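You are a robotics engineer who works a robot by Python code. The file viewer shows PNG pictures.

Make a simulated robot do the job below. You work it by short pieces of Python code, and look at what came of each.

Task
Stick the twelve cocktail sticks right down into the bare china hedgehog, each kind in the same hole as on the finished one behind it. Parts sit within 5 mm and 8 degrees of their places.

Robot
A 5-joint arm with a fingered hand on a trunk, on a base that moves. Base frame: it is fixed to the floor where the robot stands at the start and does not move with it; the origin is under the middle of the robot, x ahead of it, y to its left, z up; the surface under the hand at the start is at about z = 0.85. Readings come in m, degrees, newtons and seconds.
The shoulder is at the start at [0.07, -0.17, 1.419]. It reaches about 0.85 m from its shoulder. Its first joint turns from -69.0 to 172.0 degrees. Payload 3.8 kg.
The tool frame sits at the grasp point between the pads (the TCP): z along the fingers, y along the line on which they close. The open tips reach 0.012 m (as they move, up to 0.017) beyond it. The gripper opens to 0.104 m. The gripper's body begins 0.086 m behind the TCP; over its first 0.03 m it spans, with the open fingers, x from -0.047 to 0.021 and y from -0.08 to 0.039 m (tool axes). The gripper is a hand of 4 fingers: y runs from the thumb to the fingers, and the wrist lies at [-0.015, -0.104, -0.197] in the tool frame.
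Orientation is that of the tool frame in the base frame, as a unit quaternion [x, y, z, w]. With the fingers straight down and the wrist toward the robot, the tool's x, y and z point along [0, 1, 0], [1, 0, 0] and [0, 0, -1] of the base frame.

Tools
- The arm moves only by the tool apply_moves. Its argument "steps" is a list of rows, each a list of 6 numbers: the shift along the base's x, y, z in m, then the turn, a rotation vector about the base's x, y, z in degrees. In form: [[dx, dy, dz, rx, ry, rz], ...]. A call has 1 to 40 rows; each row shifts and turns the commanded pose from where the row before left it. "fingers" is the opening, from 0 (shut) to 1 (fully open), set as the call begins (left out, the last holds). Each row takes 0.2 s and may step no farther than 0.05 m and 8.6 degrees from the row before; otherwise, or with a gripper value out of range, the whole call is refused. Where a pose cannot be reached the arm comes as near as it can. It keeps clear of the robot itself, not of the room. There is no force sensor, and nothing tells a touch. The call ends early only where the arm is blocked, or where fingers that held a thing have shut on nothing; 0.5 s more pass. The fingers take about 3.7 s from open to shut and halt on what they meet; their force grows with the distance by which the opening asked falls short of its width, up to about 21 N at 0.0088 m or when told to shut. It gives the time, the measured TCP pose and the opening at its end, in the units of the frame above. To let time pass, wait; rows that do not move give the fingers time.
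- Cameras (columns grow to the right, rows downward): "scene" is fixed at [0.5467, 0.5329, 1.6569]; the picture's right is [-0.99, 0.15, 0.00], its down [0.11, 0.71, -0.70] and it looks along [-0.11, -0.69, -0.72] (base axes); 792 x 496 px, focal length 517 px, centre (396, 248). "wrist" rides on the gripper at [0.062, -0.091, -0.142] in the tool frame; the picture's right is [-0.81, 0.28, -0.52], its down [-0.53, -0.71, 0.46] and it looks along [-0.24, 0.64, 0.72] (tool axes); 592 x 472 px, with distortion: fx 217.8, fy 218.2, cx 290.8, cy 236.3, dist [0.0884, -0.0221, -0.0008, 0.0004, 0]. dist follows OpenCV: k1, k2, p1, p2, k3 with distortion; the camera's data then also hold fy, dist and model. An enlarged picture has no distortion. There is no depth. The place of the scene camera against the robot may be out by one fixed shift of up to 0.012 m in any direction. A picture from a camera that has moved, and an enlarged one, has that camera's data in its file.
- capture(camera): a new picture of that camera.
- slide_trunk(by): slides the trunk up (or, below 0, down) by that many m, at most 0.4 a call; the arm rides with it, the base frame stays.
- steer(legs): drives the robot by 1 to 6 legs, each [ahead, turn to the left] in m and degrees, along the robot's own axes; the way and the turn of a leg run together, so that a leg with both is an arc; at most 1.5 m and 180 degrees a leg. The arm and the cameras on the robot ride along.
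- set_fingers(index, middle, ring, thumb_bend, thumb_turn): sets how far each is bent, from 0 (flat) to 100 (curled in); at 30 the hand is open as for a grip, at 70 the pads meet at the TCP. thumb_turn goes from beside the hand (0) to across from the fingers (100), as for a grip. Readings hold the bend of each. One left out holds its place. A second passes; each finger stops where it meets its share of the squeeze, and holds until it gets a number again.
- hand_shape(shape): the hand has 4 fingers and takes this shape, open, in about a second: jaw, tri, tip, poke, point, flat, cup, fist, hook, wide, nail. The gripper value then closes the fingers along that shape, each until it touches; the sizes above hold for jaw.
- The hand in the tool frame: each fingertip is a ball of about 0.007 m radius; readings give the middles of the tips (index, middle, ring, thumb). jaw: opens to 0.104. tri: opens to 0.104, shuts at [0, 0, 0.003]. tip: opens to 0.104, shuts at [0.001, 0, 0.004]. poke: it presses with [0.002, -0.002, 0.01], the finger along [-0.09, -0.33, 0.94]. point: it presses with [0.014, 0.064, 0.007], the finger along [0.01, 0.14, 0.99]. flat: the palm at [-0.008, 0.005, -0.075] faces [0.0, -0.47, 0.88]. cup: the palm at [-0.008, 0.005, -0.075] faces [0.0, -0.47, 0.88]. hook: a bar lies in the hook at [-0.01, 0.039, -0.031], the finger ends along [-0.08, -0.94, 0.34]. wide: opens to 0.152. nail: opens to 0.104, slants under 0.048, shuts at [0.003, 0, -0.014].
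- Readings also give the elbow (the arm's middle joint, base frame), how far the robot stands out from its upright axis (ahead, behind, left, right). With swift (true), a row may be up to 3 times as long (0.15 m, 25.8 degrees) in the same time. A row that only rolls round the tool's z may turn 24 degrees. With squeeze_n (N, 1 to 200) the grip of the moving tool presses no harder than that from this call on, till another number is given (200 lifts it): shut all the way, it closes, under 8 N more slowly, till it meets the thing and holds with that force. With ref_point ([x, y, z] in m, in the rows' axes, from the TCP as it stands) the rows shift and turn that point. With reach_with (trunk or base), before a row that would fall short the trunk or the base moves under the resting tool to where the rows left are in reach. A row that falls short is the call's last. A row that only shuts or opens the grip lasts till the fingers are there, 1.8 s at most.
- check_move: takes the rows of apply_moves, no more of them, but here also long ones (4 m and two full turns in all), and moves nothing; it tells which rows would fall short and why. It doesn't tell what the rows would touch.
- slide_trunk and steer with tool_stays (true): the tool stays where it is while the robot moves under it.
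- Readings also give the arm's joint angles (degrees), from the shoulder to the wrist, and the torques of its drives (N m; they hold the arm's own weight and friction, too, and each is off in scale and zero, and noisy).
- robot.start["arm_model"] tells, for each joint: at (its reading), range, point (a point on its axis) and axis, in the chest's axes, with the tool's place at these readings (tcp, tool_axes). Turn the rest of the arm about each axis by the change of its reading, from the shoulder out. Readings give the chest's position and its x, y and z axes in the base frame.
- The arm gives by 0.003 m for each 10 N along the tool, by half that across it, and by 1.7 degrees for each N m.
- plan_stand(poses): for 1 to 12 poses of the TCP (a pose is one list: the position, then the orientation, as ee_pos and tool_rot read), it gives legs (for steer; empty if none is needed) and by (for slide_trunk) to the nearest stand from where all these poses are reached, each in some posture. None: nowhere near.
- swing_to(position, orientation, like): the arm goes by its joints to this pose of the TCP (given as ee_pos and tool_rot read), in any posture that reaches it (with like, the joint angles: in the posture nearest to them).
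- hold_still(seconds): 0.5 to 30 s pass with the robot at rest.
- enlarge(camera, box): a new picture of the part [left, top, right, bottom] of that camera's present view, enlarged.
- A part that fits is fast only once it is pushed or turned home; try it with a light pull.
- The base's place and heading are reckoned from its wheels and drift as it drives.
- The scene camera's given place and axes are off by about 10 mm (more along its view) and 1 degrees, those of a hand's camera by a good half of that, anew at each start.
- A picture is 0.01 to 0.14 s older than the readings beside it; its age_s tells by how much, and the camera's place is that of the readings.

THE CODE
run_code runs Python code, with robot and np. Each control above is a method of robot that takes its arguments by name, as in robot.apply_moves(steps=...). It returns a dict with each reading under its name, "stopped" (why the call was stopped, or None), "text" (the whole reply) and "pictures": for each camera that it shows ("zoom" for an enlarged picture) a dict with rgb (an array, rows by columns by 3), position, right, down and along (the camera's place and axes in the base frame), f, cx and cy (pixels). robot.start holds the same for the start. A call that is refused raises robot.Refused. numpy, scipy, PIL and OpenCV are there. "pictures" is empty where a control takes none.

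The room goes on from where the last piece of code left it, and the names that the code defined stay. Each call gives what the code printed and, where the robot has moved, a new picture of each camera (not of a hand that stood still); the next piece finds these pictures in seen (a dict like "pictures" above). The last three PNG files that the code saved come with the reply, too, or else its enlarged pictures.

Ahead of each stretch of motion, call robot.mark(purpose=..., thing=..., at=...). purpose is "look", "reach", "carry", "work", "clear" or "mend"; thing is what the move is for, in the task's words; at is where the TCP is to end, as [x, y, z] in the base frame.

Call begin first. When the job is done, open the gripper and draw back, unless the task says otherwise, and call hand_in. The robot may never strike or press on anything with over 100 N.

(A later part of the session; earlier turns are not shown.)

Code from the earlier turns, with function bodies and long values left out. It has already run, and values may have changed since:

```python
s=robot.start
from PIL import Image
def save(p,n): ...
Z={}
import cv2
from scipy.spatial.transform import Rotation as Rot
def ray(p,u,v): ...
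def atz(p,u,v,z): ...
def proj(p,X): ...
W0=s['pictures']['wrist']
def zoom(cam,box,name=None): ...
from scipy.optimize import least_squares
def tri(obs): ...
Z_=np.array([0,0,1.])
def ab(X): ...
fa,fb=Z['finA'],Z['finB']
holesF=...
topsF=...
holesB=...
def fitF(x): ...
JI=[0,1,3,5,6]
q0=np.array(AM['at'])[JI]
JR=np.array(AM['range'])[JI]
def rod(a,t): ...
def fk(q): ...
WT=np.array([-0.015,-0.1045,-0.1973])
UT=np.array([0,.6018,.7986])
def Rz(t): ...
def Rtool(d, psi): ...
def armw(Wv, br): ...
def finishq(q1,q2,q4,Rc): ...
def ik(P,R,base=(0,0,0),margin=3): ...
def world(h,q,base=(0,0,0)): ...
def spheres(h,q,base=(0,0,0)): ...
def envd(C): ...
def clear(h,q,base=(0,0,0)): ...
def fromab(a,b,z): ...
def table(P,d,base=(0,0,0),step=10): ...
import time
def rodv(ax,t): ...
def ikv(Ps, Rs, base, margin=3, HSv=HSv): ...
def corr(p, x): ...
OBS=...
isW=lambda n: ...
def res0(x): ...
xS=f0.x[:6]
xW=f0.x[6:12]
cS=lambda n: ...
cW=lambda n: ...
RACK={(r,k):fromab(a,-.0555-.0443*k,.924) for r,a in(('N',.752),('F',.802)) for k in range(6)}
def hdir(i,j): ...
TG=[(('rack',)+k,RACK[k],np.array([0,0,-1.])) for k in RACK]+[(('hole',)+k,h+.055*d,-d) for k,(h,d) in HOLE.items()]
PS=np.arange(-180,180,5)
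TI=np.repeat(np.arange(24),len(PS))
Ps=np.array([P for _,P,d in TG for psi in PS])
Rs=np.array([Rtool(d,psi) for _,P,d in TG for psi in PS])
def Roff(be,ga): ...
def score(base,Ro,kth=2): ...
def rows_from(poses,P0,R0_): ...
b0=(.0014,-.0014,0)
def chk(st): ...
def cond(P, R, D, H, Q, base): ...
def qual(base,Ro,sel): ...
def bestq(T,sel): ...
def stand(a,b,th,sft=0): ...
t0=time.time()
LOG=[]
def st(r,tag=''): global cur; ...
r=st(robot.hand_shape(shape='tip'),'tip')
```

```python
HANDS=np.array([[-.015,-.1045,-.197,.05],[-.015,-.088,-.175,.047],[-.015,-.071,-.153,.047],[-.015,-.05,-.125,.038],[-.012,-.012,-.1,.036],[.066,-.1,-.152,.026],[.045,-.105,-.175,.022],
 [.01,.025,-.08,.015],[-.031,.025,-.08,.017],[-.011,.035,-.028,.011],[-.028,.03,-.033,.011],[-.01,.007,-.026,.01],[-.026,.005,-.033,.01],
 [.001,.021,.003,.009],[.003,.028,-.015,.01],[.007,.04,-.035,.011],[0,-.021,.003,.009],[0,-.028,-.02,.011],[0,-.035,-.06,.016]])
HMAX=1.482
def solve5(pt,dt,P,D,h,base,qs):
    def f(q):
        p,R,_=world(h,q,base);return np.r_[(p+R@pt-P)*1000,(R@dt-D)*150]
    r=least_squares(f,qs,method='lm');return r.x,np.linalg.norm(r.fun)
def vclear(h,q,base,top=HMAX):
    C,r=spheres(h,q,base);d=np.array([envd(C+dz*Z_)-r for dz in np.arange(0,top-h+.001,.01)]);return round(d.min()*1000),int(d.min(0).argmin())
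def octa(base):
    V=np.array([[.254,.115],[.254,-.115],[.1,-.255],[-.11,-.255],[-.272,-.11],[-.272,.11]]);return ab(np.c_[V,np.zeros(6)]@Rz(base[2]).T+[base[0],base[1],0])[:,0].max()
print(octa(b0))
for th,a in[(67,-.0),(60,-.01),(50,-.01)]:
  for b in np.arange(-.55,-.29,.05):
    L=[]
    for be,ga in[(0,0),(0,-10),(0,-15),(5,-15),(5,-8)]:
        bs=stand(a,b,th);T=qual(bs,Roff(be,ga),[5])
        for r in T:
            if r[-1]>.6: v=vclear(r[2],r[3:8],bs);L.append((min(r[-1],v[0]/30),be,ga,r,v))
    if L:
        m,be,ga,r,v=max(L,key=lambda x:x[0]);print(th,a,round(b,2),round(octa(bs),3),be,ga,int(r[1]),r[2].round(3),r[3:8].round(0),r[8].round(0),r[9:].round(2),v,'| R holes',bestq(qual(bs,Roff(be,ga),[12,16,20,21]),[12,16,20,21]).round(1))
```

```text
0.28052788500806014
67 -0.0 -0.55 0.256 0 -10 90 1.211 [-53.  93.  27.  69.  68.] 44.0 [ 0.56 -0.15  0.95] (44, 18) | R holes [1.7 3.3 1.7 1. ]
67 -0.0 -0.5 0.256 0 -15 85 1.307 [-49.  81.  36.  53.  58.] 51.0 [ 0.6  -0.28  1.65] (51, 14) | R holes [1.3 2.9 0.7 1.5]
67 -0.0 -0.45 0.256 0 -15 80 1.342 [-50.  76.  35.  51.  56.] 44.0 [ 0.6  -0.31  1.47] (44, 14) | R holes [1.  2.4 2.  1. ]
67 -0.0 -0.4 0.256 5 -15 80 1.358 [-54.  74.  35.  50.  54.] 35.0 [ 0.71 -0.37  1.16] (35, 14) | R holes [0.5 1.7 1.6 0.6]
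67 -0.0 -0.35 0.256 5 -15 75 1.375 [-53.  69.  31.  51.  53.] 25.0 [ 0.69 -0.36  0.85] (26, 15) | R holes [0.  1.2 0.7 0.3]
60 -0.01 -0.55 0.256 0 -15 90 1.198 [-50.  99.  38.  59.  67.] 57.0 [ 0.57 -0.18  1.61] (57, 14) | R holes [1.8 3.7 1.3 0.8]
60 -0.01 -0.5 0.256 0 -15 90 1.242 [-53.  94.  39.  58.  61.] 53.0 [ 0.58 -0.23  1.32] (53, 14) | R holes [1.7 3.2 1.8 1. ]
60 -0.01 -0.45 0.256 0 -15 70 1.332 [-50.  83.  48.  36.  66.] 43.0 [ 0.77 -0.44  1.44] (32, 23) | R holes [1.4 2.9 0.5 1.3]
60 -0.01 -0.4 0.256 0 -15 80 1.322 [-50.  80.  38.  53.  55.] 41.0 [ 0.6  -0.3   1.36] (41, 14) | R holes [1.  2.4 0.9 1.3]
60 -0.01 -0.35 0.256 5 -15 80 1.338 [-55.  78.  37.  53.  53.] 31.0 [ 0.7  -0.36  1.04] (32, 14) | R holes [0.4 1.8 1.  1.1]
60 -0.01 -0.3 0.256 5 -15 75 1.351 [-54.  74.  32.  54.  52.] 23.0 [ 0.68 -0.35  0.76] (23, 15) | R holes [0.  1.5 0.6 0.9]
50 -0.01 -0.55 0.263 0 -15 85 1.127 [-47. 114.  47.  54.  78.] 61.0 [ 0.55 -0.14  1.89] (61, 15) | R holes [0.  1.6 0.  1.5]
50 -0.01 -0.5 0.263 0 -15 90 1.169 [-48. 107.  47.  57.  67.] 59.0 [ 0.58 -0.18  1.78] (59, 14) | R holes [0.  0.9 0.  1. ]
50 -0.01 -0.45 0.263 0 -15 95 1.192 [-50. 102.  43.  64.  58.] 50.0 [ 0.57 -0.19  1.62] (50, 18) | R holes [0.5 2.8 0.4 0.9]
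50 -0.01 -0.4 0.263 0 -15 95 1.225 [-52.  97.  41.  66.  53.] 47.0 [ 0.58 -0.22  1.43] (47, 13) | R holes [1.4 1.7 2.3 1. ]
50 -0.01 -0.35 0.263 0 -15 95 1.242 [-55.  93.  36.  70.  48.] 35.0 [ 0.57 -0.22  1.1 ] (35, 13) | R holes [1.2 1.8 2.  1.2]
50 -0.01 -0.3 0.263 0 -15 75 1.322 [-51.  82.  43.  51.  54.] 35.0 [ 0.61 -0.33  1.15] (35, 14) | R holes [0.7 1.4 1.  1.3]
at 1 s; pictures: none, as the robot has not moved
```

```python
KIND={('N',k):c for k,c in enumerate('GYGRRR')};KIND.update({('F',k):c for k,c in enumerate('GYGYRY')})
HK={(i,j):'RGYYRGGYRRGY'[3*i+1-j] for i in range(4) for j in(1,0,-1)}
def qualv(base,Ro,sel):
    T=qual(base,Ro,sel);T=T[T[:,-1]>.4]
    for r in T:
        if r[0]<12: r[8]=vclear(r[2],r[3:8],base)[0];r[-1]=min(r[-1],r[8]/30)
    return T
print([t[0][1:] for t in TG],''.join(KIND.values()),''.join(HK.values()))
t0=time.time()
for th in(40,46,52,58):
  for b in np.arange(-.48,-.21,.04):
    a=.268-octa(stand(0,b,th));bs=stand(a,b,th)
    M=np.array([bestq(qualv(bs,Roff(be,ga),range(24)),range(24)) for be,ga in[(0,-8),(0,-15),(5,-15),(0,-22),(5,-22)]])
    print(th,round(a,3),round(b,2),(M.max(0)*10).astype(int))
print(time.time()-t0)
```

```text
[('N', 0), ('N', 1), ('N', 2), ('N', 3), ('N', 4), ('N', 5), ('F', 0), ('F', 1), ('F', 2), ('F', 3), ('F', 4), ('F', 5), (0, 1), (0, 0), (0, -1), (1, 1), (1, 0), (1, -1), (2, 1), (2, 0), (2, -1), (3, 1), (3, 0), (3, -1)] GYGRRRGYGYRY RGYYRGGYRRGY
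40 -0.004 -0.48 [ 0  0  0  0  6 20  0  0  0  0  4 15  0 16 11 16  0 13 16 26 14 14 19  0]
40 -0.004 -0.44 [ 0  0  0  0 10 20  0  0  0  0  6 15  0 20  9  9  7 15 12 11 15 12 28 25]
40 -0.004 -0.4 [ 0  0  0  4 10 20  0  0  0  4  7 15  0  0 14 12 18 16 12 21 18  9 28 23]
40 -0.004 -0.36 [ 0  0  1  5  9 18  0  0  4  6  8 15 20  4  8 13 22 13  8 21  0 10 22 19]
40 -0.004 -0.32 [ 0  1  5  7  9 16  0  4  6  7  8 14 15 25 18 11 12  0  8 14 17 11 16 15]
40 -0.004 -0.28 [ 1  5  7  8  8 13  0  6  7  8  8 11 14 24  0  9 18  8  8 20 13 12 19  9]
40 -0.004 -0.24 [ 5  7  8  8  8 10  6  7  8  8  8  8 11 25  0  7 14 12  8 11  9 10 16 15]
46 -0.006 -0.48 [ 0  0  0  0 11 20  0  0  0  0  7 15  7  0 17 14 28 19 14 31  8 12 23 28]
46 -0.006 -0.44 [ 0  0  0  4 11 19  0  0  0  4  8 15  0  6 11 13 30 19 10 26  0  9 30 26]
46 -0.006 -0.4 [ 0  0  4  6 10 17  0  0  0  6  8 15 19 24  0 14 26 15  8 21 22 10 22 21]
46 -0.006 -0.36 [ 0  1  6  7  9 15  0  0  5  7  8 15 15 28 13 10 15 22  7 15  9 11 16 16]
46 -0.006 -0.32 [ 1  5  7  8  9 13  0  5  7  8  8 11 13 20  0  9 19 14  7 20 18 13 17 12]
46 -0.006 -0.28 [ 5  7  8  8  8 12  5  7  8  8  8  9  9 26 23  7 18 14  9  9 12 12 17  6]
46 -0.006 -0.24 [ 7  8  8  8  6  8  7  8  8  8  0  5  9 16 12  0 12 13  6  0  5 10 16 13]
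52 -0.004 -0.48 [ 0  0  0  4 11 18  0  0  0  0  9 15 20 30  0 17 28 21 11 25 22  9 31 28]
52 -0.004 -0.44 [ 0  0  4  6 11 16  0  0  0  5  9 15 15 25 15 10 32 15  7 20  6 10 19 24]
52 -0.004 -0.4 [ 0  1  6  7 10 18  0  0  4  7  8 12 14 28 24  9 27 15  9 21 19 13 16 17]
52 -0.004 -0.36 [ 1  5  7  8  9 16  0  4  7  8  9 10 12 27 25  9 22  9  9 19 17 14 20 12]
52 -0.004 -0.32 [ 5  7  8  9  8 13  4  7  8  8  5 10  9 24 21  7 19  0  9  9 13 14 16  8]
52 -0.004 -0.28 [ 7  8  8  6  6 10  6  8  8  5  6  8  4 22 15  0 14  7  8  0  6 12 16  7]
52 -0.004 -0.24 [ 8  9  7  6  7  7  8  8  8  6  8  6  0 20 16  0 10 10  5 10  0  9 12  9]
58 0.0 -0.48 [ 0  0  1  6 11 13  0  0  0  4 10 12 17 23 18 10 34 30  8 27 15 13 18 26]
58 0.0 -0.44 [ 0  1  6  7  9 19  0  0  4  6  8 13 14 25 24  9 28 24  9 23 16 16 17 20]
58 0.0 -0.4 [ 1  5  7  8  9 16  0  4  6  8  8 14 12 23 20  8 24 18  9 15 19 16 19 12]
58 0.0 -0.36 [ 5  7  8  4  9 13  4  6  8  6  7 11  9 23 26  6 19 14 10  9 15 13 18  7]
58 0.0 -0.32 [ 7  8  7  7  8 11  6  7  9  7  9  9  5 26 25  7 18  6  9  4  8 11 18 10]
58 0.0 -0.28 [ 8  6  9  8  8  8  7  7  7  9  8  7  0 21 16  4 12  6  6 10  0 10 12  9]
58 0.0 -0.24 [ 6  7  8  7  6  5  7  7  9  8  7  6  0 21 12  0  0  8  0 11  0  9  6  5]
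7.15269136428833
at 1 s; pictures: none, as the robot has not moved
```

```python
def obase(r=None):
    r=r or cur;c=r['chest position'];x=r['chest axes'][0];return (c[0],c[1],float(np.degrees(np.arctan2(x[1],x[0]))))
def qm(r=None): return np.array((r or cur)['joint angles'])[JI]
def hm(r=None): return (r or cur)['chest position'][2]
def legpath(base,legs,n=20):
    x,y,th=base;out=[]
    for d,t in legs:
        for i in range(n):
            m=np.radians(th+t/n/2);x+=d/n*np.cos(m);y+=d/n*np.sin(m);th+=t/n;out.append((x,y,th))
    return out
legs=[[-.05,67.5],[-.41,0],[0,-15.5]];LP=legpath(b0,legs);bs=LP[-1];print(bs,ab([bs[0],bs[1],0]),max(octa(b) for b in LP))
for be,ga in[(0,-10),(0,-15)]:
    T=qualv(bs,Roff(be,ga),[5,16])
    for r in T[np.lexsort((T[:,1],T[:,0]))]:
        if r[-1]>1.2:print(be,ga,TG[int(r[0])][0][1:],int(r[1]),r[2].round(3),r[3:8].round(0),r[8].round(0),r[9:].round(2), min(clear(1.4192,r[3:8],b) for b in LP) if r[0]==5 else '')
```

```text
(np.float64(-0.19471654187607823), np.float64(-0.40639412537111375), 52.0) [-0.0232 -0.45    0.    ] 0.27825619011818203
0 -10 ('N', 5) 70 1.246 [-52.  98.  48.  45.  78.] 39.0 [ 0.67 -0.31  1.3 ] (np.float64(0.022732522896299897), 33)
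0 -10 ('N', 5) 75 1.228 [-51.  99.  45.  52.  75.] 48.0 [ 0.63 -0.25  1.46] (np.float64(0.03153190385304128), 32)
0 -10 ('N', 5) 80 1.206 [-51. 100.  41.  59.  72.] 45.0 [ 0.59 -0.21  1.48] (np.float64(0.03959489049758638), 31)
0 -10 ('N', 5) 85 1.178 [-51. 102.  36.  66.  70.] 41.0 [ 0.57 -0.15  1.37] (np.float64(0.048470972657035524), 18)
0 -10 (1, 0) 40 1.384 [ -1.  20. 122. -94.  12.] 110.0 [0.25 0.05 2.13] 
0 -10 (1, 0) 45 1.466 [ -6.  17. 110. -76.   8.] 110.0 [0.2  0.05 3.4 ] 
0 -15 ('N', 5) 80 1.241 [-50.  97.  47.  49.  66.] 50.0 [ 0.64 -0.28  1.57] (np.float64(0.01767033331013258), 33)
0 -15 ('N', 5) 85 1.222 [-50.  98.  44.  55.  64.] 49.0 [ 0.6  -0.23  1.59] (np.float64(0.02933357001369251), 32)
0 -15 ('N', 5) 90 1.198 [-50. 100.  40.  63.  61.] 46.0 [ 0.57 -0.18  1.53] (np.float64(0.040893698922475775), 31)
0 -15 ('N', 5) 95 1.166 [-50. 102.  34.  71.  59.] 41.0 [ 0.54 -0.13  1.35] (np.float64(0.04581264599470951), 18)
0 -15 (1, 0) 50 1.415 [ -4.  18. 119. -85.   1.] 110.0 [0.22 0.05 2.55]
at 1 s; pictures: none, as the robot has not moved
```

```python
PC=np.array([.0008,-.0005,.0035]);DOWN=np.array([0,0,-1.])
def resample(qs,h,base,vmax=.04,wmax=7.,ease=True,nmin=2):
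    # qs: dense joint path; returns evenly timed points with soft start and end
    qs=np.array(qs);W_=[world(h,q,base)[:2] for q in qs]
    c=[max(np.linalg.norm(b[0]-a[0])/vmax,np.degrees(Rot.from_matrix(b[1]@a[1].T).magnitude())/wmax,np.abs(q2-q1).max()/(wmax*1.3)) for a,b,q1,q2 in zip(W_[:-1],W_[1:],qs[:-1],qs[1:])]
    c=np.r_[0,np.cumsum(c)];n=max(nmin,int(np.ceil(c[-1])))
    while True:
        w=np.minimum(1,np.minimum(np.arange(n)+1,n-np.arange(n))/2.5) if ease else np.ones(n)
        if c[-1]*w.max()/w.sum()<=1.001:break
        n+=1
    t=np.cumsum(w)/w.sum()*c[-1];return np.array([np.interp(t,c,qs[:,k]) for k in range(5)]).T
def jline(*qs,n=30): return np.vstack([np.linspace(a,b,n,endpoint=False) for a,b in zip(qs[:-1],qs[1:])]+[qs[-1]])
def mkrows(path,**kw):
    b=obase();h=hm();pts=resample(path,h,b,**kw);P,R,_=world(h,path[0],b)
    return rows_from([world(h,q,b)[:2] for q in pts],P,R)
def go(path,tag='',fingers=None,squeeze=None,pre=0,**kw):
    global qc
    rows=[[0.]*6]*pre+mkrows(path,**kw)
    assert len(rows)<=40,len(rows)
    c=chk(rows)
    if not c.startswith('every'): print('NOT RUN',c);raise RuntimeError(c)
    a={}
    if fingers is not None:a['fingers']=fingers
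    if squeeze is not None:a['squeeze_n']=squeeze
    r=st(robot.apply_moves(steps=rows,**a),tag+' (%d rows)'%len(rows));qc=np.array(path[-1]);print('   q-qc',(qm()-qc).round(2))
    if r['stopped']: raise RuntimeError(r['stopped'])
    return r
Ro=Roff(0,-15);dT=Ro.T@Z_;hp=1.241
qh,e=solve5(PC,dT,RACK['N',5]+.045*Z_,DOWN,hp,bs,np.array([-50,100,40,63,61.]));print(qh,e,min(clear(1.4192,qh,b) for b in LP),vclear(hp,qh,bs))
qc=q0.copy();path=jline(qc,qh);print([(round(clear(1.4192,q,b0)[0],3)) for q in path[::3]],world(1.4192,qh,b0)[0])
if min(clear(1.4192,q,b0)[0] for q in path)>.025:
    go(path,'raise',fingers=.28,vmax=.025,wmax=4.5)
```

```text
[-49.8891 100.3219  38.8899  63.9086  60.8995] 2.5161825340497675e-13 (np.float64(0.04308152081120821), 31) (58, 18)
[np.float64(0.077), np.float64(0.083), np.float64(0.086), np.float64(0.09), np.float64(0.094), np.float64(0.099), np.float64(0.105), np.float64(0.111), np.float64(0.118), np.float64(0.126), np.float64(0.134)] [ 0.3738 -0.7027  1.1508]
raise (11 rows) t 3.5 stopped None ee [0.3719, -0.7025, 1.1512] open 0.0275 q [-49.8, 100.2, 38.8, 63.9, 60.6] base [0.0027, -0.0023, -0.1] chest [0.0013, -0.0015, 1.4192]
   q-qc [ 0.09 -0.12 -0.09 -0.01 -0.3 ]
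at 3 s; pictures: scene, wrist
```

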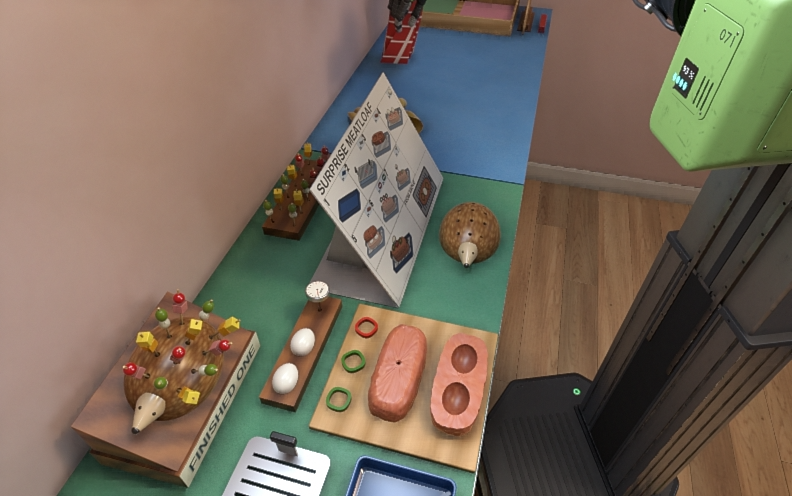

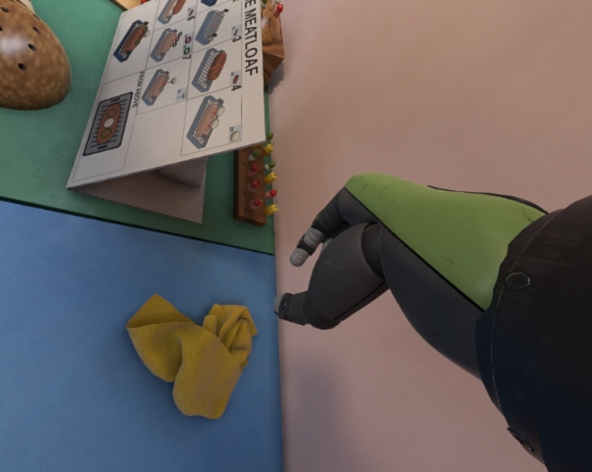

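```python
print(cur['text'])
VIEWS={}
def tiles(tag):
    W=robot.capture(camera='wrist')['pictures']['wrist'];T=[zoom('wrist',[x,y,x+148,y+118]) for x in range(0,445,111) for y in range(0,355,88)]
    VIEWS[tag]=dict(W=W,T=T,r={k:v for k,v in cur.items() if k!='pictures'});return W
W1=tiles('v1');print({k:v for k,v in W1.items() if k!='rgb'})
def campose(p): return np.array(p['position']),np.array([p['right'],p['down'],p['along']]).T
for W,r in[(W0,s),(W1,cur)]:
    c,M=campose(W);R=Rot.from_quat(r['tool_rot']).as_matrix();print(R.T@(c-r['ee_pos']),(R.T@M).T.ravel())
    p,R,_=world(hm(r),qm(r),obase(r));print(R.T@(c-p),(R.T@M).T.ravel(),p-r['ee_pos'])
def show(ps,name,g=.8,cols=2):
    ims=[(255*(p['rgb']/255.)**g).astype(np.uint8) if isinstance(p,dict) else p for p in ps];H=max(i.shape[0] for i in ims)
    Image.fromarray(np.hstack([np.pad(i,((0,H-i.shape[0]),(0,0),(0,0))) for i in ims])).save(name+'.png')
Z['v1f']=zoom('wrist',[250,240,350,320]);Z['v1h']=zoom('wrist',[0,0,100,80]);Z['v1r']=zoom('wrist',[205,140,315,228]);Z['v1c']=zoom('wrist',[60,30,275,200])
show([Z['v1f']],'a');show([Z['v1h'],Z['v1r']],'b');show([Z['v1c']],'c')
```

```text
clock: 3.5
ee_pos: [0.3719, -0.7025, 1.1512]
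tool_rot: [0.426, 0.895, -0.056, 0.12]
opening: 0.0275
shape: tip
bend: [58.0, 93.0, 95.0, 59.0, 100.0]
fingertips: [[-0.0004, 0.0203, 0.004], [-0.0083, -0.0029, -0.0471], [-0.0245, -0.007, -0.0548], [0.0006, -0.0214, 0.0029]]
joint angles: [-49.8, 100.2, 0.0, 38.8, 0.0, 63.9, 60.6]
joint torques: [8.58, 11.13, -0.6, -4.47, -0.05, 0.02, 0.09]
elbow: [0.1335, -0.5036, 1.4358]
joints allow a turn about the tool's z of: [0.0, 0.0]
trunk travel left (down, up): [-0.872, 0.068]
robot x, y, heading: [0.0027, -0.0023, -0.1]
stands out: [0.416, 0.272, 0.309, 0.789]
chest position: [0.0013, -0.0015, 1.4192]
chest axes: [[1.0, 0.0, 0.0001], [0.0, 1.0, 0.0004], [-0.0001, -0.0004, 1.0]]
{'position': array([ 0.2402, -0.6842,  1.2696]), 'right': array([ 0.6194, -0.3291,  0.7128]), 'down': array([-0.1549, -0.9413, -0.3   ]), 'along': array([ 0.7697,  0.0754, -0.634 ]), 'f': 217.8, 'cx': 290.8, 'cy': 236.3, 'fy': 218.2, 'dist': array([ 0.0884, -0.0221, -0.0008,  0.0004,  0.    ]), 'model': 'radial', 'age_s': 0.021}
[ 0.0629 -0.0928 -0.1414] [-0.8095  0.275  -0.5187 -0.5331 -0.7145  0.4531 -0.2461  0.6433  0.725 ]
[ 0.0633 -0.0934 -0.1413] [-0.8111  0.275  -0.5162 -0.5317 -0.7145  0.4548 -0.2438  0.6433  0.7258] [ 0.0006 -0.0009  0.0004]
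[ 0.0627 -0.0904 -0.14  ] [-0.8104  0.2745 -0.5177 -0.5321 -0.7146  0.4542 -0.2453  0.6435  0.7251]
[ 0.0642 -0.0909 -0.1406] [-0.8104  0.2741 -0.5178 -0.5325 -0.7133  0.4558 -0.2444  0.6451  0.724 ] [ 0.0013 -0.0012 -0.0004]
at 3 s; pictures: a.png, b.png, c.png
```

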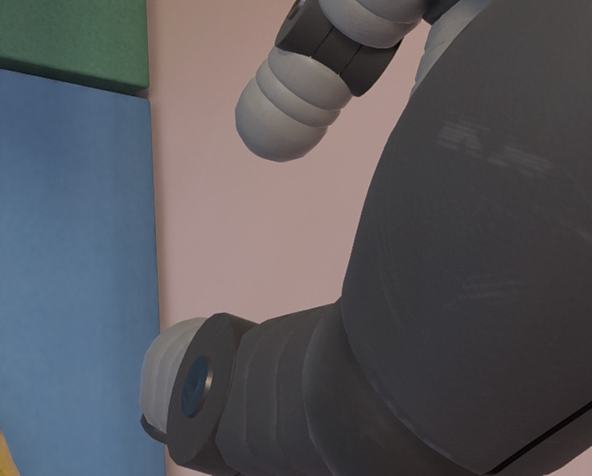

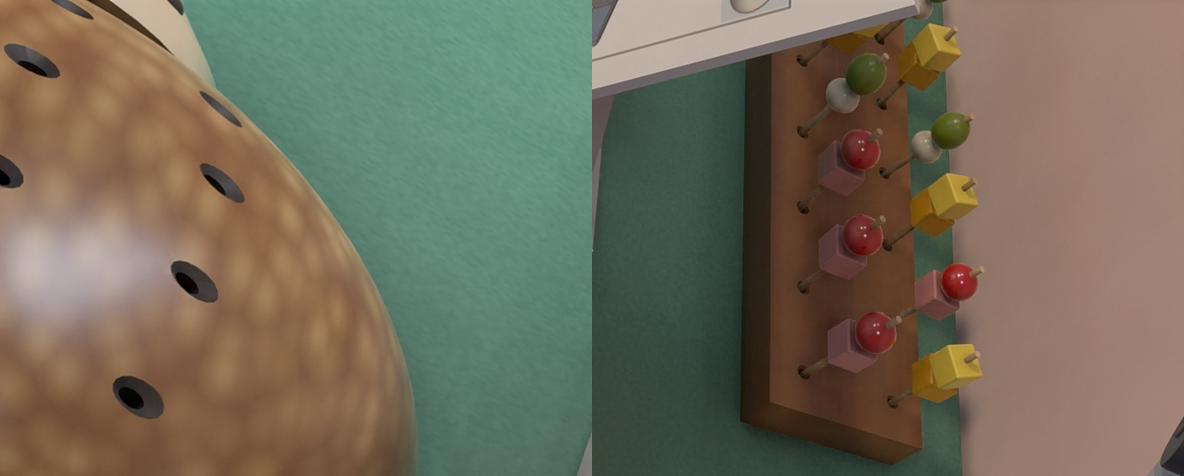

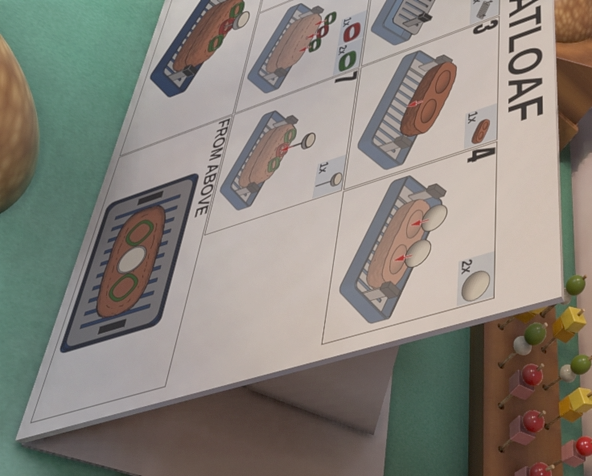

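```python
r=st(robot.steer(legs=[[-.05,67.5]]),'leg1');print(r['text'])
W2=tiles('v2')
```

```text
leg1 t 7.0 stopped None ee [0.7511, 0.0626, 1.1501] open 0.0275 q [-49.9, 100.2, 38.6, 64.1, 60.7] base [-0.0407, -0.0284, 68.3] chest [-0.0375, -0.0266, 1.4186]
clock: 7.0
ee_pos: [0.7511, 0.0626, 1.1501]
tool_rot: [-0.151, 0.98, 0.02, 0.129]
opening: 0.0275
shape: tip
bend: [58.0, 93.0, 95.0, 59.0, 100.0]
fingertips: [[-0.0004, 0.0203, 0.004], [-0.0083, -0.0029, -0.0471], [-0.0245, -0.007, -0.0548], [0.0006, -0.0214, 0.0029]]
joint angles: [-49.9, 100.2, 0.0, 38.6, 0.0, 64.1, 60.7]
joint torques: [8.77, 10.78, -0.34, -4.56, -0.01, -0.01, 0.07]
elbow: [0.4797, -0.0841, 1.4357]
trunk travel left (down, up): [-0.872, 0.068]
robot x, y, heading: [-0.0407, -0.0284, 68.3]
stands out: [0.415, 0.272, 0.309, 0.79]
chest position: [-0.0375, -0.0266, 1.4186]
chest axes: [[0.3652, 0.9309, -0.0001], [-0.9309, 0.3652, 0.0005], [0.0005, -0.0001, 1.0]]
at 7 s; pictures: scene, wrist, 120_zoom.png, 121_zoom.png, 122_zoom.png
```

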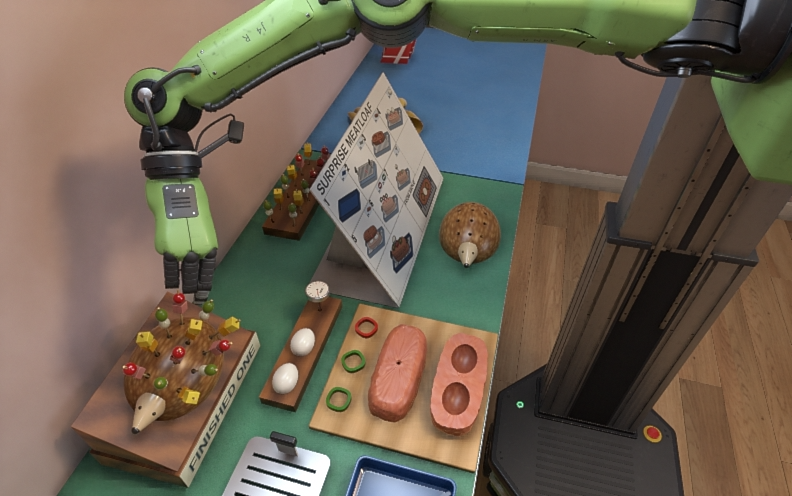

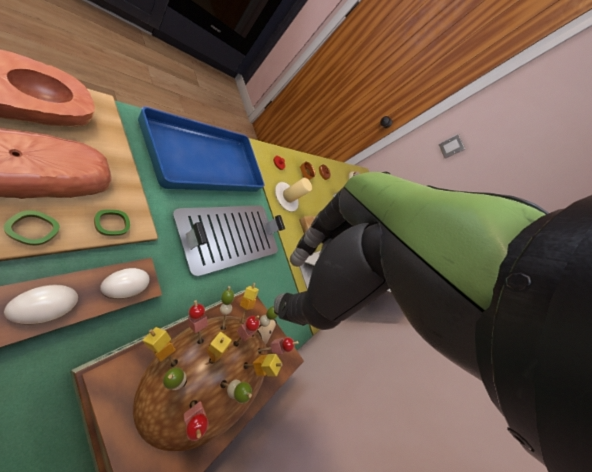

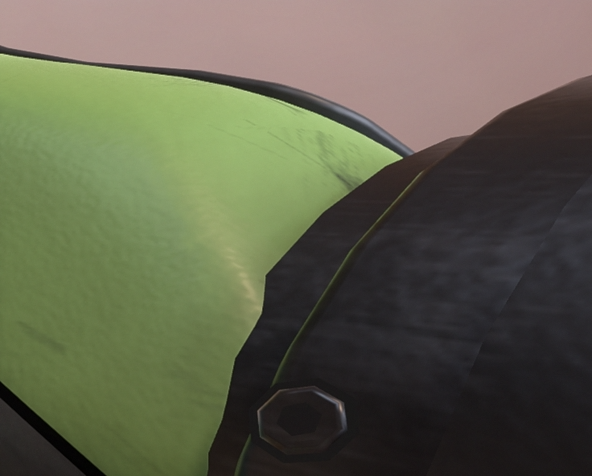

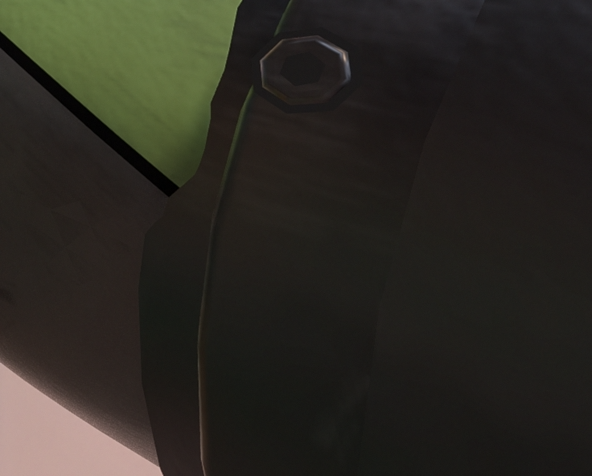

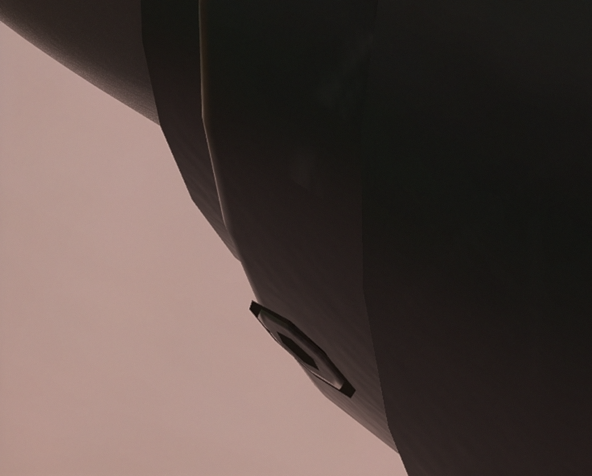

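```python
Sn=corr(seen['scene'],xS);im=cv2.resize(Sn['rgb'],None,fx=1.5,fy=1.5)
C,r=spheres(hm(),qm(),obase())
for c,rr,uv in zip(C,r,proj(Sn,C)):
    cv2.circle(im,tuple((uv*1.5).round().astype(int)),int(1.5*rr*Sn['f']/((c-Sn['position'])@Sn['along'])),(255,255,0),1)
Image.fromarray(im).save('a.png')
Z['v2a']=zoom('wrist',[130,310,270,445]);Z['v2b']=zoom('wrist',[180,275,305,385]);show([Z['v2a'],Z['v2b']],'b')
Z['v2s']=zoom('scene',[470,350,700,496]);Z['v2t']=zoom('scene',[130,240,262,323]);show([Z['v2s']],'c',.6)
```

```text
at 7 s; pictures: a.png, b.png, c.png
```

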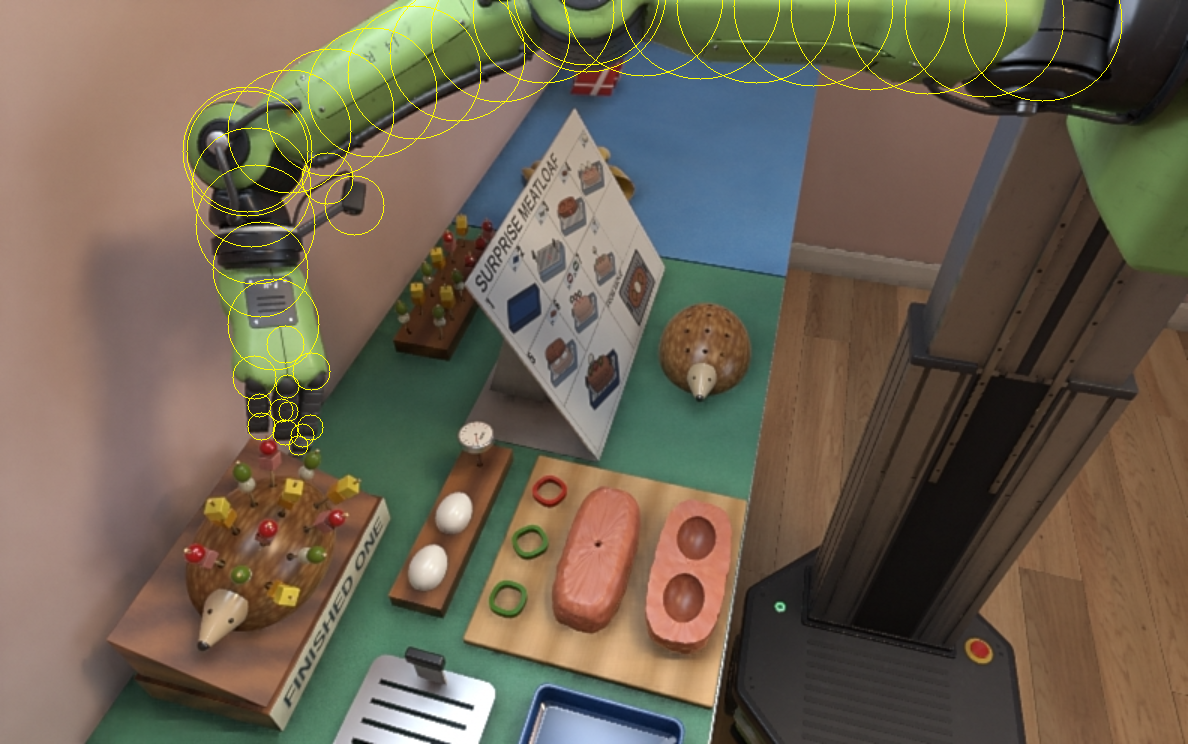

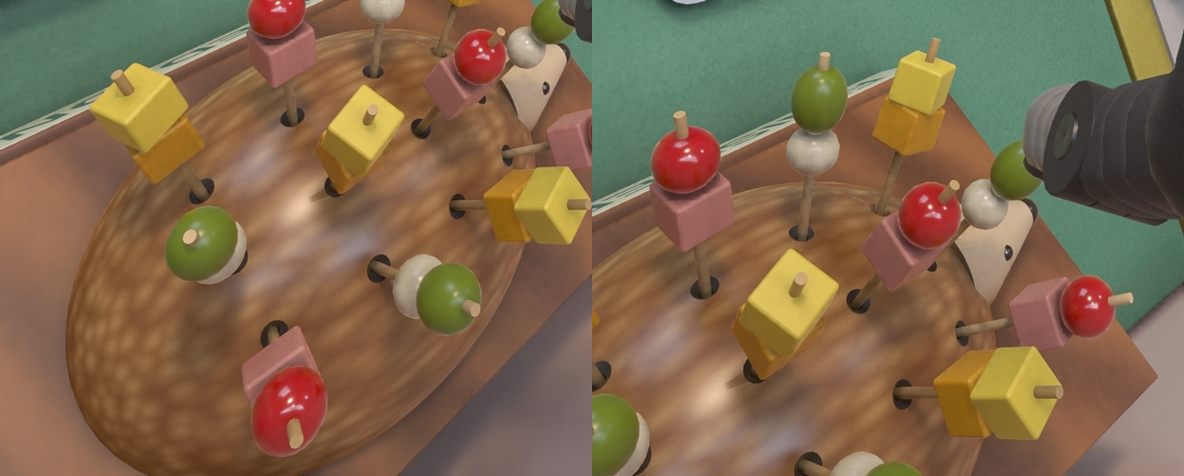

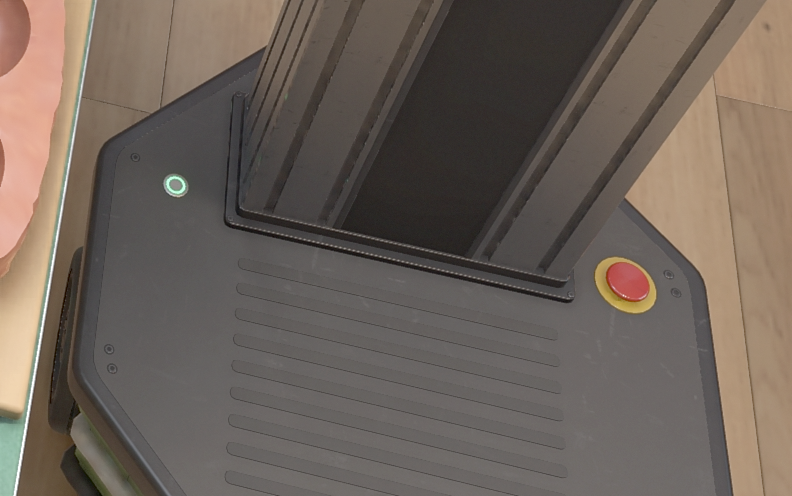

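```python
legs=[[-.35,0],[-.06,-16.5]];LP=legpath(obase(),legs);print(ab([*LP[-1][:2],0]),LP[-1][2],min(clear(hm(),qm(),b) for b in LP),max(octa(b) for b in LP))
if min(clear(hm(),qm(),b)[0] for b in LP)>.03:
    r=st(robot.steer(legs=legs),'leg2');W3=tiles('v3')
    Z['v3s']=zoom('scene',[270,20,430,180]);show([Z['v3s']],'a')
```

```text
[-0.0242 -0.4483  0.    ] 52.07949985037122 (np.float64(0.042171303477381857), 31) 0.24885890139198175
leg2 t 10.7 stopped None ee [0.5868, -0.5469, 1.1495] open 0.0275 q [-49.9, 100.2, 38.6, 64.2, 60.7] base [-0.1937, -0.4022, 52.1] chest [-0.1954, -0.4034, 1.42]
at 11 s; pictures: scene, wrist, a.png
```

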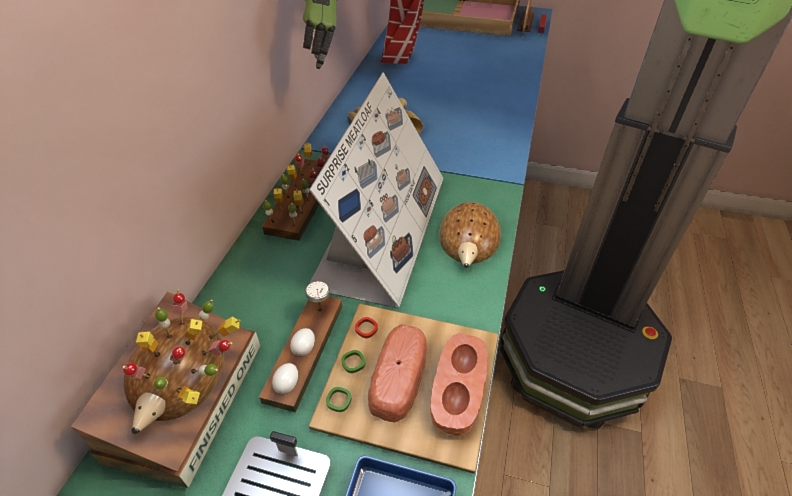

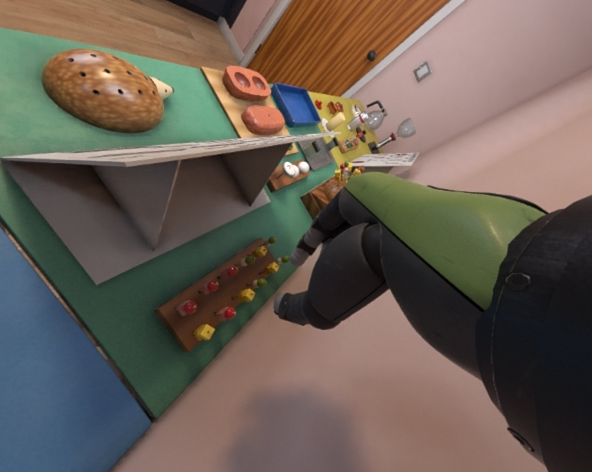

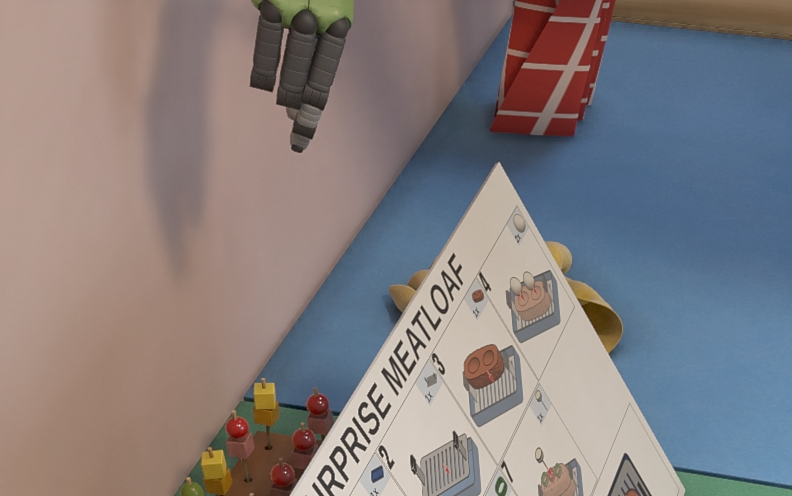

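```python
Z['v3h']=zoom('wrist',[55,40,155,120]);Z['v3r']=zoom('wrist',[160,270,260,350]);Z['v3q']=zoom('wrist',[205,228,305,308]);Z['v3t']=zoom('scene',[290,40,356,81])
save(Z['v3h'],'a.png');show([Z['v3r']],'b',.7);show([Z['v3q']],'c',.7)
```

```text
at 11 s; pictures: a.png, b.png, c.png
```

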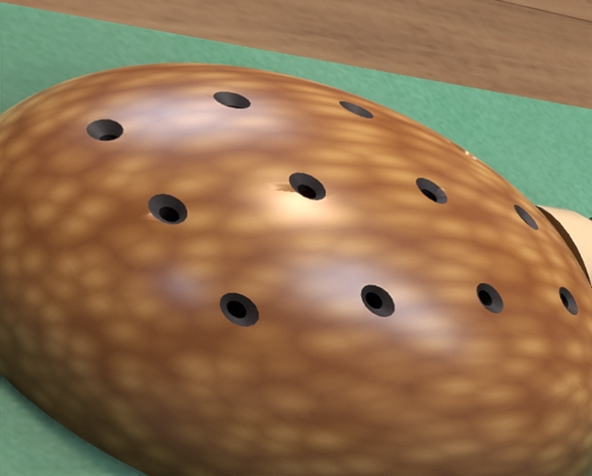

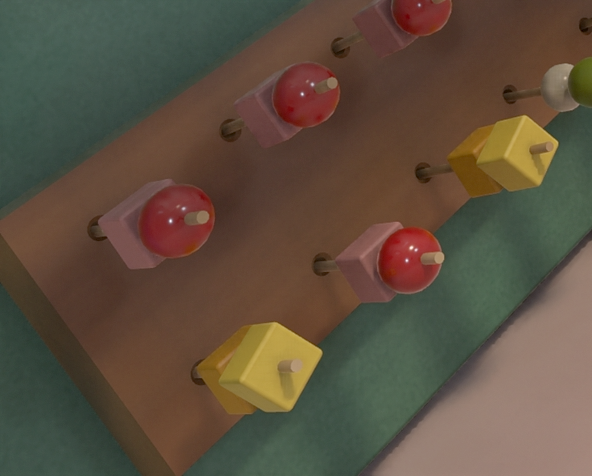

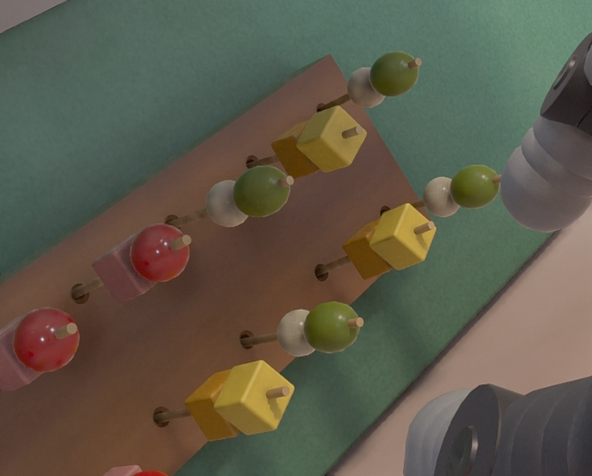

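```python
OB=[]
def add(n,typ,d):
    for k,(u,v) in d.items():
        if typ in'th' and isinstance(k,str):k=(k[0],int(k[1]))
        OB.append(((typ,k),n,u,v))
add('rackA','t',dict(F0=(167,179),N0=(368,196),F1=(254,81),N1=(407,93),N2=(461,13)))
add('rackA','h',dict(F0=(222,346),N0=(387,376),F1=(284,246),N1=(446,274),F2=(343,151),N2=(501,178),F3=(399,61)))
add('rackB','t',dict(F5=(413,36),F4=(338,118),F3=(277,211),F2=(223,287),N5=(546,59),N4=(513,149),N3=(458,238)))
add('rackB','h',dict(F5=(427,209),F4=(375,290)))
add('rackW','t',dict(F5=(406,248),F4=(340,155),N5=(321,278),N4=(222,185)));add('rackW','h',dict(F5=(349,336),N5=(261,378),F4=(283,260),N4=(189,296)))
add('v1r','t',dict(N5=(306,320),N4=(289,219),N3=(286,132),N2=(293,57),F5=(385,356),F4=(389,270),F3=(381,182),F2=(378,117),F1=(362,31)))
add('v1r','h',dict(N5=(212,371),N4=(211,287),N3=(211,207),N2=(211,132),N1=(210,61),F5=(300,401),F3=(296,245),F2=(293,173),F1=(290,104),F0=(288,38)))
add('v3r','t',dict(N5=(202,217),N4=(332,84),F5=(296,367),F4=(439,258),F3=(548,147)));add('v3r','h',dict(N4=(231,130),N3=(340,47),F4=(322,264),F3=(423,173),F2=(510,95)))
add('v3q','t',dict(N3=(186,240),N2=(289,180),N1=(357,130),N0=(417,62),F2=(360,322),F1=(431,226),F0=(500,178)));add('v3q','h',dict(N2=(172,222),N1=(252,162),N0=(322,109),F1=(321,273)))
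add('bareA','b',holesB)
add('v3h','b',{(3,-1):(105,130),(2,-1):(231.5,100),(1,-1):(356,109),(3,0):(167.5,209),(2,0):(307,186),(1,0):(431.5,190.5),(0,0):(525.5,217),(3,1):(239,309.5),(2,1):(377.5,300.5),(1,1):(489.5,298),(0,1):(568.5,300.5)})
add('v1h','b',{(3,1):(138,397),(2,1):(194,281.5),(1,1):(222,183),(0,1):(221,109),(1,0):(32,61)})
for k in('cardTR','cardBR','g1','g2','g3','g4','g5','g6'):
    for n,u,v in OBS[k]:add(n,'p',{k:(u,v)})
add('v1c','p',dict(g1=(495,298),g2=(322,345),g3=(497,141),g4=(343,191),g5=(166,386),g6=(31,422),cardTR=(561,298),cardBR=(16,439)))
add('rackB','p',dict(cN5=(551,98),cN4=(516,187),cF4=(346,157)));add('rackW','p',dict(cN5=(306,303),cN4=(213,212),cF4=(325.5,180)));add('v3r','p',dict(cN5=(177,221),cN4=(306,95),cF4=(409.5,260)));add('v1r','p',dict(cN5=(283.5,332),cN4=(271,235),cF4=(367,282)))
for k,(p,u,v) in holesF.items():
    if k!=(1,0):add('finA' if p is fa else 'finB','fh',{k:(u,v)})
for k,(p,u,v) in topsF.items():add('finA' if p is fa else 'finB','ft',{k:(u,v)})
add('v2a','fh',{(3,-1):(202,190),(2,-1):(293,117),(1,-1):(373,72),(1,0):(421,128),(2,1):(379,267),(1,1):(457,207),(0,1):(506,155)})
add('v2a','ft',{(3,-1):(117,75),(3,0):(189,238),(3,1):(295,442),(2,1):(474,311),(2,0):(371,109),(1,0):(503,31),(1,1):(587,205)})
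add('v2b','ft',{(2,-1):(88,115),(1,-1):(233,55),(0,-1):(344,40),(0,1):(539,298)})
def vid(n): return None if not isW(n) else (int(n[1]) if n[0]=='v' else 0)
STANDOF={0:0,1:0,2:1,3:2}
READ={0:s,1:VIEWS['v1']['r'],2:VIEWS['v2']['r'],3:VIEWS['v3']['r']}
CAMP={0:W0,1:W1,2:W2,3:W3}
ct=[];Mt=[]
for i in READ:
    c,M=campose(CAMP[i]);R=Rot.from_quat(READ[i]['tool_rot']).as_matrix();ct.append(R.T@(c-READ[i]['ee_pos']));Mt.append(R.T@M)
print(np.array(ct));CT=np.array([.0623,-.091,-.1417]);MT=Rot.from_matrix(np.array(Mt)).mean().as_matrix()
def toolof(p):
    c,M=campose(p);R=Rot.from_matrix(M@MT.T).as_matrix();return c-R@CT,R
def moved(p,R,t):
    q=dict(p);q['position']=R@p['position']+t
    for k in('right','down','along'):q[k]=R@p[k]
    return q
TIPOB=[(0,0,'sT',174,415),(0,3,'sT',598,375),(0,0,'wF',160,237),(0,1,'wF',264,303),(0,3,'wT',258,283),(1,0,'v1f',280,117),(3,0,'v3s',299,143)]
def hmodel(hp):
    out={}
    for i in range(4):
        for j in(1,0,-1):
            e=0 if i in(1,2) else 1;sg=1 if i<2 else -1
            h=np.array([0,sg*hp[e,0],hp[e,1]]) if j==0 else np.array([j*hp[e,2],sg*hp[e,3],hp[e,4]])
            d=np.array([0,sg*hp[e,5],1]) if j==0 else np.array([j*hp[e,6],sg*hp[e,7],1]);out[i,j]=(h,d/np.linalg.norm(d))
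    return out
X0=dict(xS=xS,xW=xW,hp=np.array([[.0177,0,.0283,.0163,-.0065,.12,.523,.12],[.0476,-.008,.0241,.048,-.014,.41,.523,.41]]),hog=np.array([.29,-.27,.92,-17.6]),fin=np.array([.82,.05,.998,-22.5,-27.8,0]),L=np.array([.0615]),rack=np.array([*fromab(.777,-.166,.874),-22.65,.05,.0443]))
def BA():
    global X0,BAres
    for (typ,k),n,u,v in OB:
        if (typ,k) not in X0:
            if typ=='t':X0[typ,k]=RACK[k]+.0135*Z_
            if typ=='p':X0[typ,k]=tri([(corr(Z[n],xW if isW(n) else xS),u,v) for kk,n,u,v in OB if kk==(typ,k)])[0]
    for v_,s_ in STANDOF.items():
        X0.setdefault(('v',v_),np.zeros(6))
        if s_:X0.setdefault(('s',s_),np.zeros(3))
    keys=list(X0);idx=np.cumsum([0]+[X0[k].size for k in keys]);un=lambda x:{k:x[a:b].reshape(X0[k].shape) for k,a,b in zip(keys,idx[:-1],idx[1:])}
    pics=sorted({n for _,n,_,_ in OB});byp={n:[(kk,u,v) for kk,m,u,v in OB if m==n] for n in pics}
    def res(x,lab=None):
        X=un(x);r=[X['xS']/[.007,.007,.012,.012,.012,.012],X['xW']/[.004,.004,.006,.007,.007,.007],[X['hp'][0,1]*1e5]];TV={}
        for v_,s_ in STANDOF.items():
            e=X['v',v_];r.append(e/[.0007,.0007,.0007,.002,.002,.002]);R=Rot.from_rotvec(e[3:]).as_matrix();c=CAMP[v_]['position'];t=c+e[:3]-R@c
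            if s_:
                b=X['s',s_];o_=np.r_[READ[min(k for k in STANDOF if STANDOF[k]==s_)]['chest position'][:2],0];Rb=Rz(b[2]);R=Rb@R;t=Rb@(t-o_)+o_+[b[0],b[1],0];r.append(b/[.02,.02,2])
            TV[v_]=(R,t)
        cam=lambda n:corr(Z[n],X['xS']) if vid(n) is None else corr(moved(Z[n],*TV[vid(n)]),X['xW'])
        HM=hmodel(X['hp']);Rg=Rz(X['hog'][3]);Rf=Rot.from_euler('ZYX',X['fin'][3:],degrees=True).as_matrix();rk=X['rack'];Rr=Rz(rk[3])
        def pt(typ,k):
            if typ=='h':return rk[:3]+Rr@[rk[4]*(.5 if k[0]=='F' else -.5),(2.5-k[1])*rk[5],0]
            if typ=='b':return X['hog'][:3]+Rg@HM[k][0]
            if typ=='fh':return X['fin'][:3]+Rf@HM[k][0]
            if typ=='ft':return X['fin'][:3]+Rf@(HM[k][0]+X['L'][0]*HM[k][1])
            return X[typ,k]
        for n in pics:
            e=proj(cam(n),[pt(*kk) for kk,_,_ in byp[n]])-[(u,v) for _,u,v in byp[n]];r.append(e.ravel()/.7)
            if lab is not None:lab[n]=e
        for v_,i,n,u,v in TIPOB:
            P,R=toolof(moved(CAMP[v_],*TV[v_]));Xp=P+R@READ[v_]['fingertips'][i];e=(proj(cam(n),Xp)[0]-[u,v])/Z[n]['f']*np.linalg.norm(Xp-Z[n]['position']);r.append(e/.001)
            if lab is not None:lab['tip',v_,i,n]=e*1000
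        return np.concatenate(r)
    f=least_squares(res,np.concatenate([X0[k].ravel() for k in keys]),x_scale='jac',loss='soft_l1',f_scale=2);X0=un(f.x);lab={};res(f.x,lab);SD=un(np.sqrt(np.diag(np.linalg.inv(f.jac.T@f.jac))));BAres=(lab,SD)
    print({k:(round(float(np.abs(e).max()),1) if isinstance(k,str) else e.round(1)) for k,e in lab.items()})
    for k in keys:
        if isinstance(k,str) or k[0] in'vs':print(k,X0[k],SD[k] if k in('xW','hog','rack','L') else '')
BA()
for k in RACK:
    rk=X0['rack'];h=rk[:3]+Rz(rk[3])@[rk[4]*(.5 if k[0]=='F' else -.5),(2.5-k[1])*rk[5],0];d=X0['t',k]-h;print(k,ab(X0['t',k]),ab(d),np.linalg.norm(d).round(4))
for k in('N5','N4','F4'):print(k,X0['p','c'+k],X0['t',(k[0],int(k[1]))]-X0['p','c'+k])
print(np.degrees(np.arctan(X0['hp'][:,5:])))
```

```text
[[ 0.0629 -0.0928 -0.1414]
 [ 0.0627 -0.0904 -0.14  ]
 [ 0.0633 -0.0913 -0.1415]
 [ 0.0634 -0.0899 -0.1442]]
{'bareA': 1.8, 'finA': 1.1, 'finB': 1.5, 'rackA': 0.9, 'rackB': 0.9, 'rackW': 0.7, 'sA': 0.6, 'sB': 0.5, 'sT': 0.4, 'v1c': 1.0, 'v1h': 0.5, 'v1r': 1.2, 'v2a': 2.0, 'v2b': 0.9, 'v3h': 0.6, 'v3q': 1.4, 'v3r': 0.9, 'wA': 0.9, 'wB': 0.3, ('tip', 0, 0, 'sT'): array([0.1, 0.9]), ('tip', 0, 3, 'sT'): array([0.6, 0.5]), ('tip', 0, 0, 'wF'): array([0.3, 0.4]), ('tip', 0, 1, 'wF'): array([0. , 0.1]), ('tip', 0, 3, 'wT'): array([ 0.6, -2.7]), ('tip', 1, 0, 'v1f'): array([-0.1,  1.2]), ('tip', 3, 0, 'v3s'): array([-0.2, -1.9])}
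xS [-0.0024 -0.0062  0.0161  0.0074 -0.0206 -0.0138] 
xW [ 0.0014 -0.0013 -0.0022  0.0006 -0.0043  0.005 ] [0.0005 0.0008 0.0012 0.0027 0.0019 0.0029]
hp [[ 0.0172  0.      0.0285  0.0164 -0.0057  0.1252  0.5304  0.1259]
 [ 0.0497 -0.0094  0.0243  0.0479 -0.0134  0.414   0.5289  0.4147]] 
hog [  0.2837  -0.2841   0.9107 -17.2696] [0.0018 0.0022 0.0014 0.2218]
fin [  0.8146   0.0444   0.9875 -21.0105 -28.0433   0.0113] 
L [0.0618] [0.0004]
rack [  0.6506  -0.4511   0.8761 -21.6962   0.0502   0.044 ] [0.0017 0.0016 0.0015 0.2241 0.0003 0.0002]
('v', 0) [ 0.0003  0.     -0.      0.0011 -0.0016  0.0002] 
('v', 1) [-0.0003  0.0001  0.0008  0.0012  0.0006 -0.0002] 
('v', 2) [-0.      0.     -0.0002 -0.0009 -0.0021 -0.    ] 
('s', 1) [-0.0025  0.0013 -0.1649] 
('v', 3) [-0.     -0.     -0.0005 -0.0003  0.      0.    ] 
('s', 2) [-0.0061 -0.0023 -0.3501] 
('N', 0) [ 0.7445 -0.0599  0.9391] [-0.0027 -0.0038  0.0631] 0.0633
('N', 1) [ 0.7515 -0.1032  0.9393] [ 0.0035 -0.003   0.0632] 0.0634
('N', 2) [ 0.7509 -0.1404  0.9392] [0.0022 0.0037 0.0632] 0.0633
('N', 3) [ 0.7462 -0.1855  0.9392] [-0.0033  0.0027  0.0631] 0.0633
('N', 4) [ 0.7471 -0.2311  0.939 ] [-0.0031  0.0011  0.063 ] 0.0631
('N', 5) [ 0.7543 -0.2776  0.9391] [ 0.0034 -0.0015  0.063 ] 0.0631
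('F', 0) [ 0.7999 -0.0524  0.9391] [0.0025 0.0029 0.063 ] 0.0631
('F', 1) [ 0.7948 -0.097   0.9393] [-0.0033  0.0023  0.0633] 0.0634
('F', 2) [ 0.8025 -0.1461  0.9394] [ 0.0036 -0.0028  0.0633] 0.0635
('F', 3) [ 0.8023 -0.1842  0.939 ] [0.0027 0.0031 0.063 ] 0.0631
('F', 4) [ 0.8037 -0.2324  0.9391] [ 0.0034 -0.0011  0.063 ] 0.0631
('F', 5) [ 0.7986 -0.2789  0.9389] [-0.0025 -0.0035  0.0628] 0.0629
N5 [ 0.5889 -0.5463  0.9249] [ 0.0003 -0.0004  0.0142]
N4 [ 0.6009 -0.5014  0.9249] [-0.0004  0.0005  0.0141]
F4 [ 0.6516 -0.5236  0.9249] [ 0.0007 -0.0004  0.0141]
[[ 7.1391 27.9436  7.1781]
 [22.4875 27.8765 22.5217]]
at 11 s; pictures: none, as the robot has not moved
```

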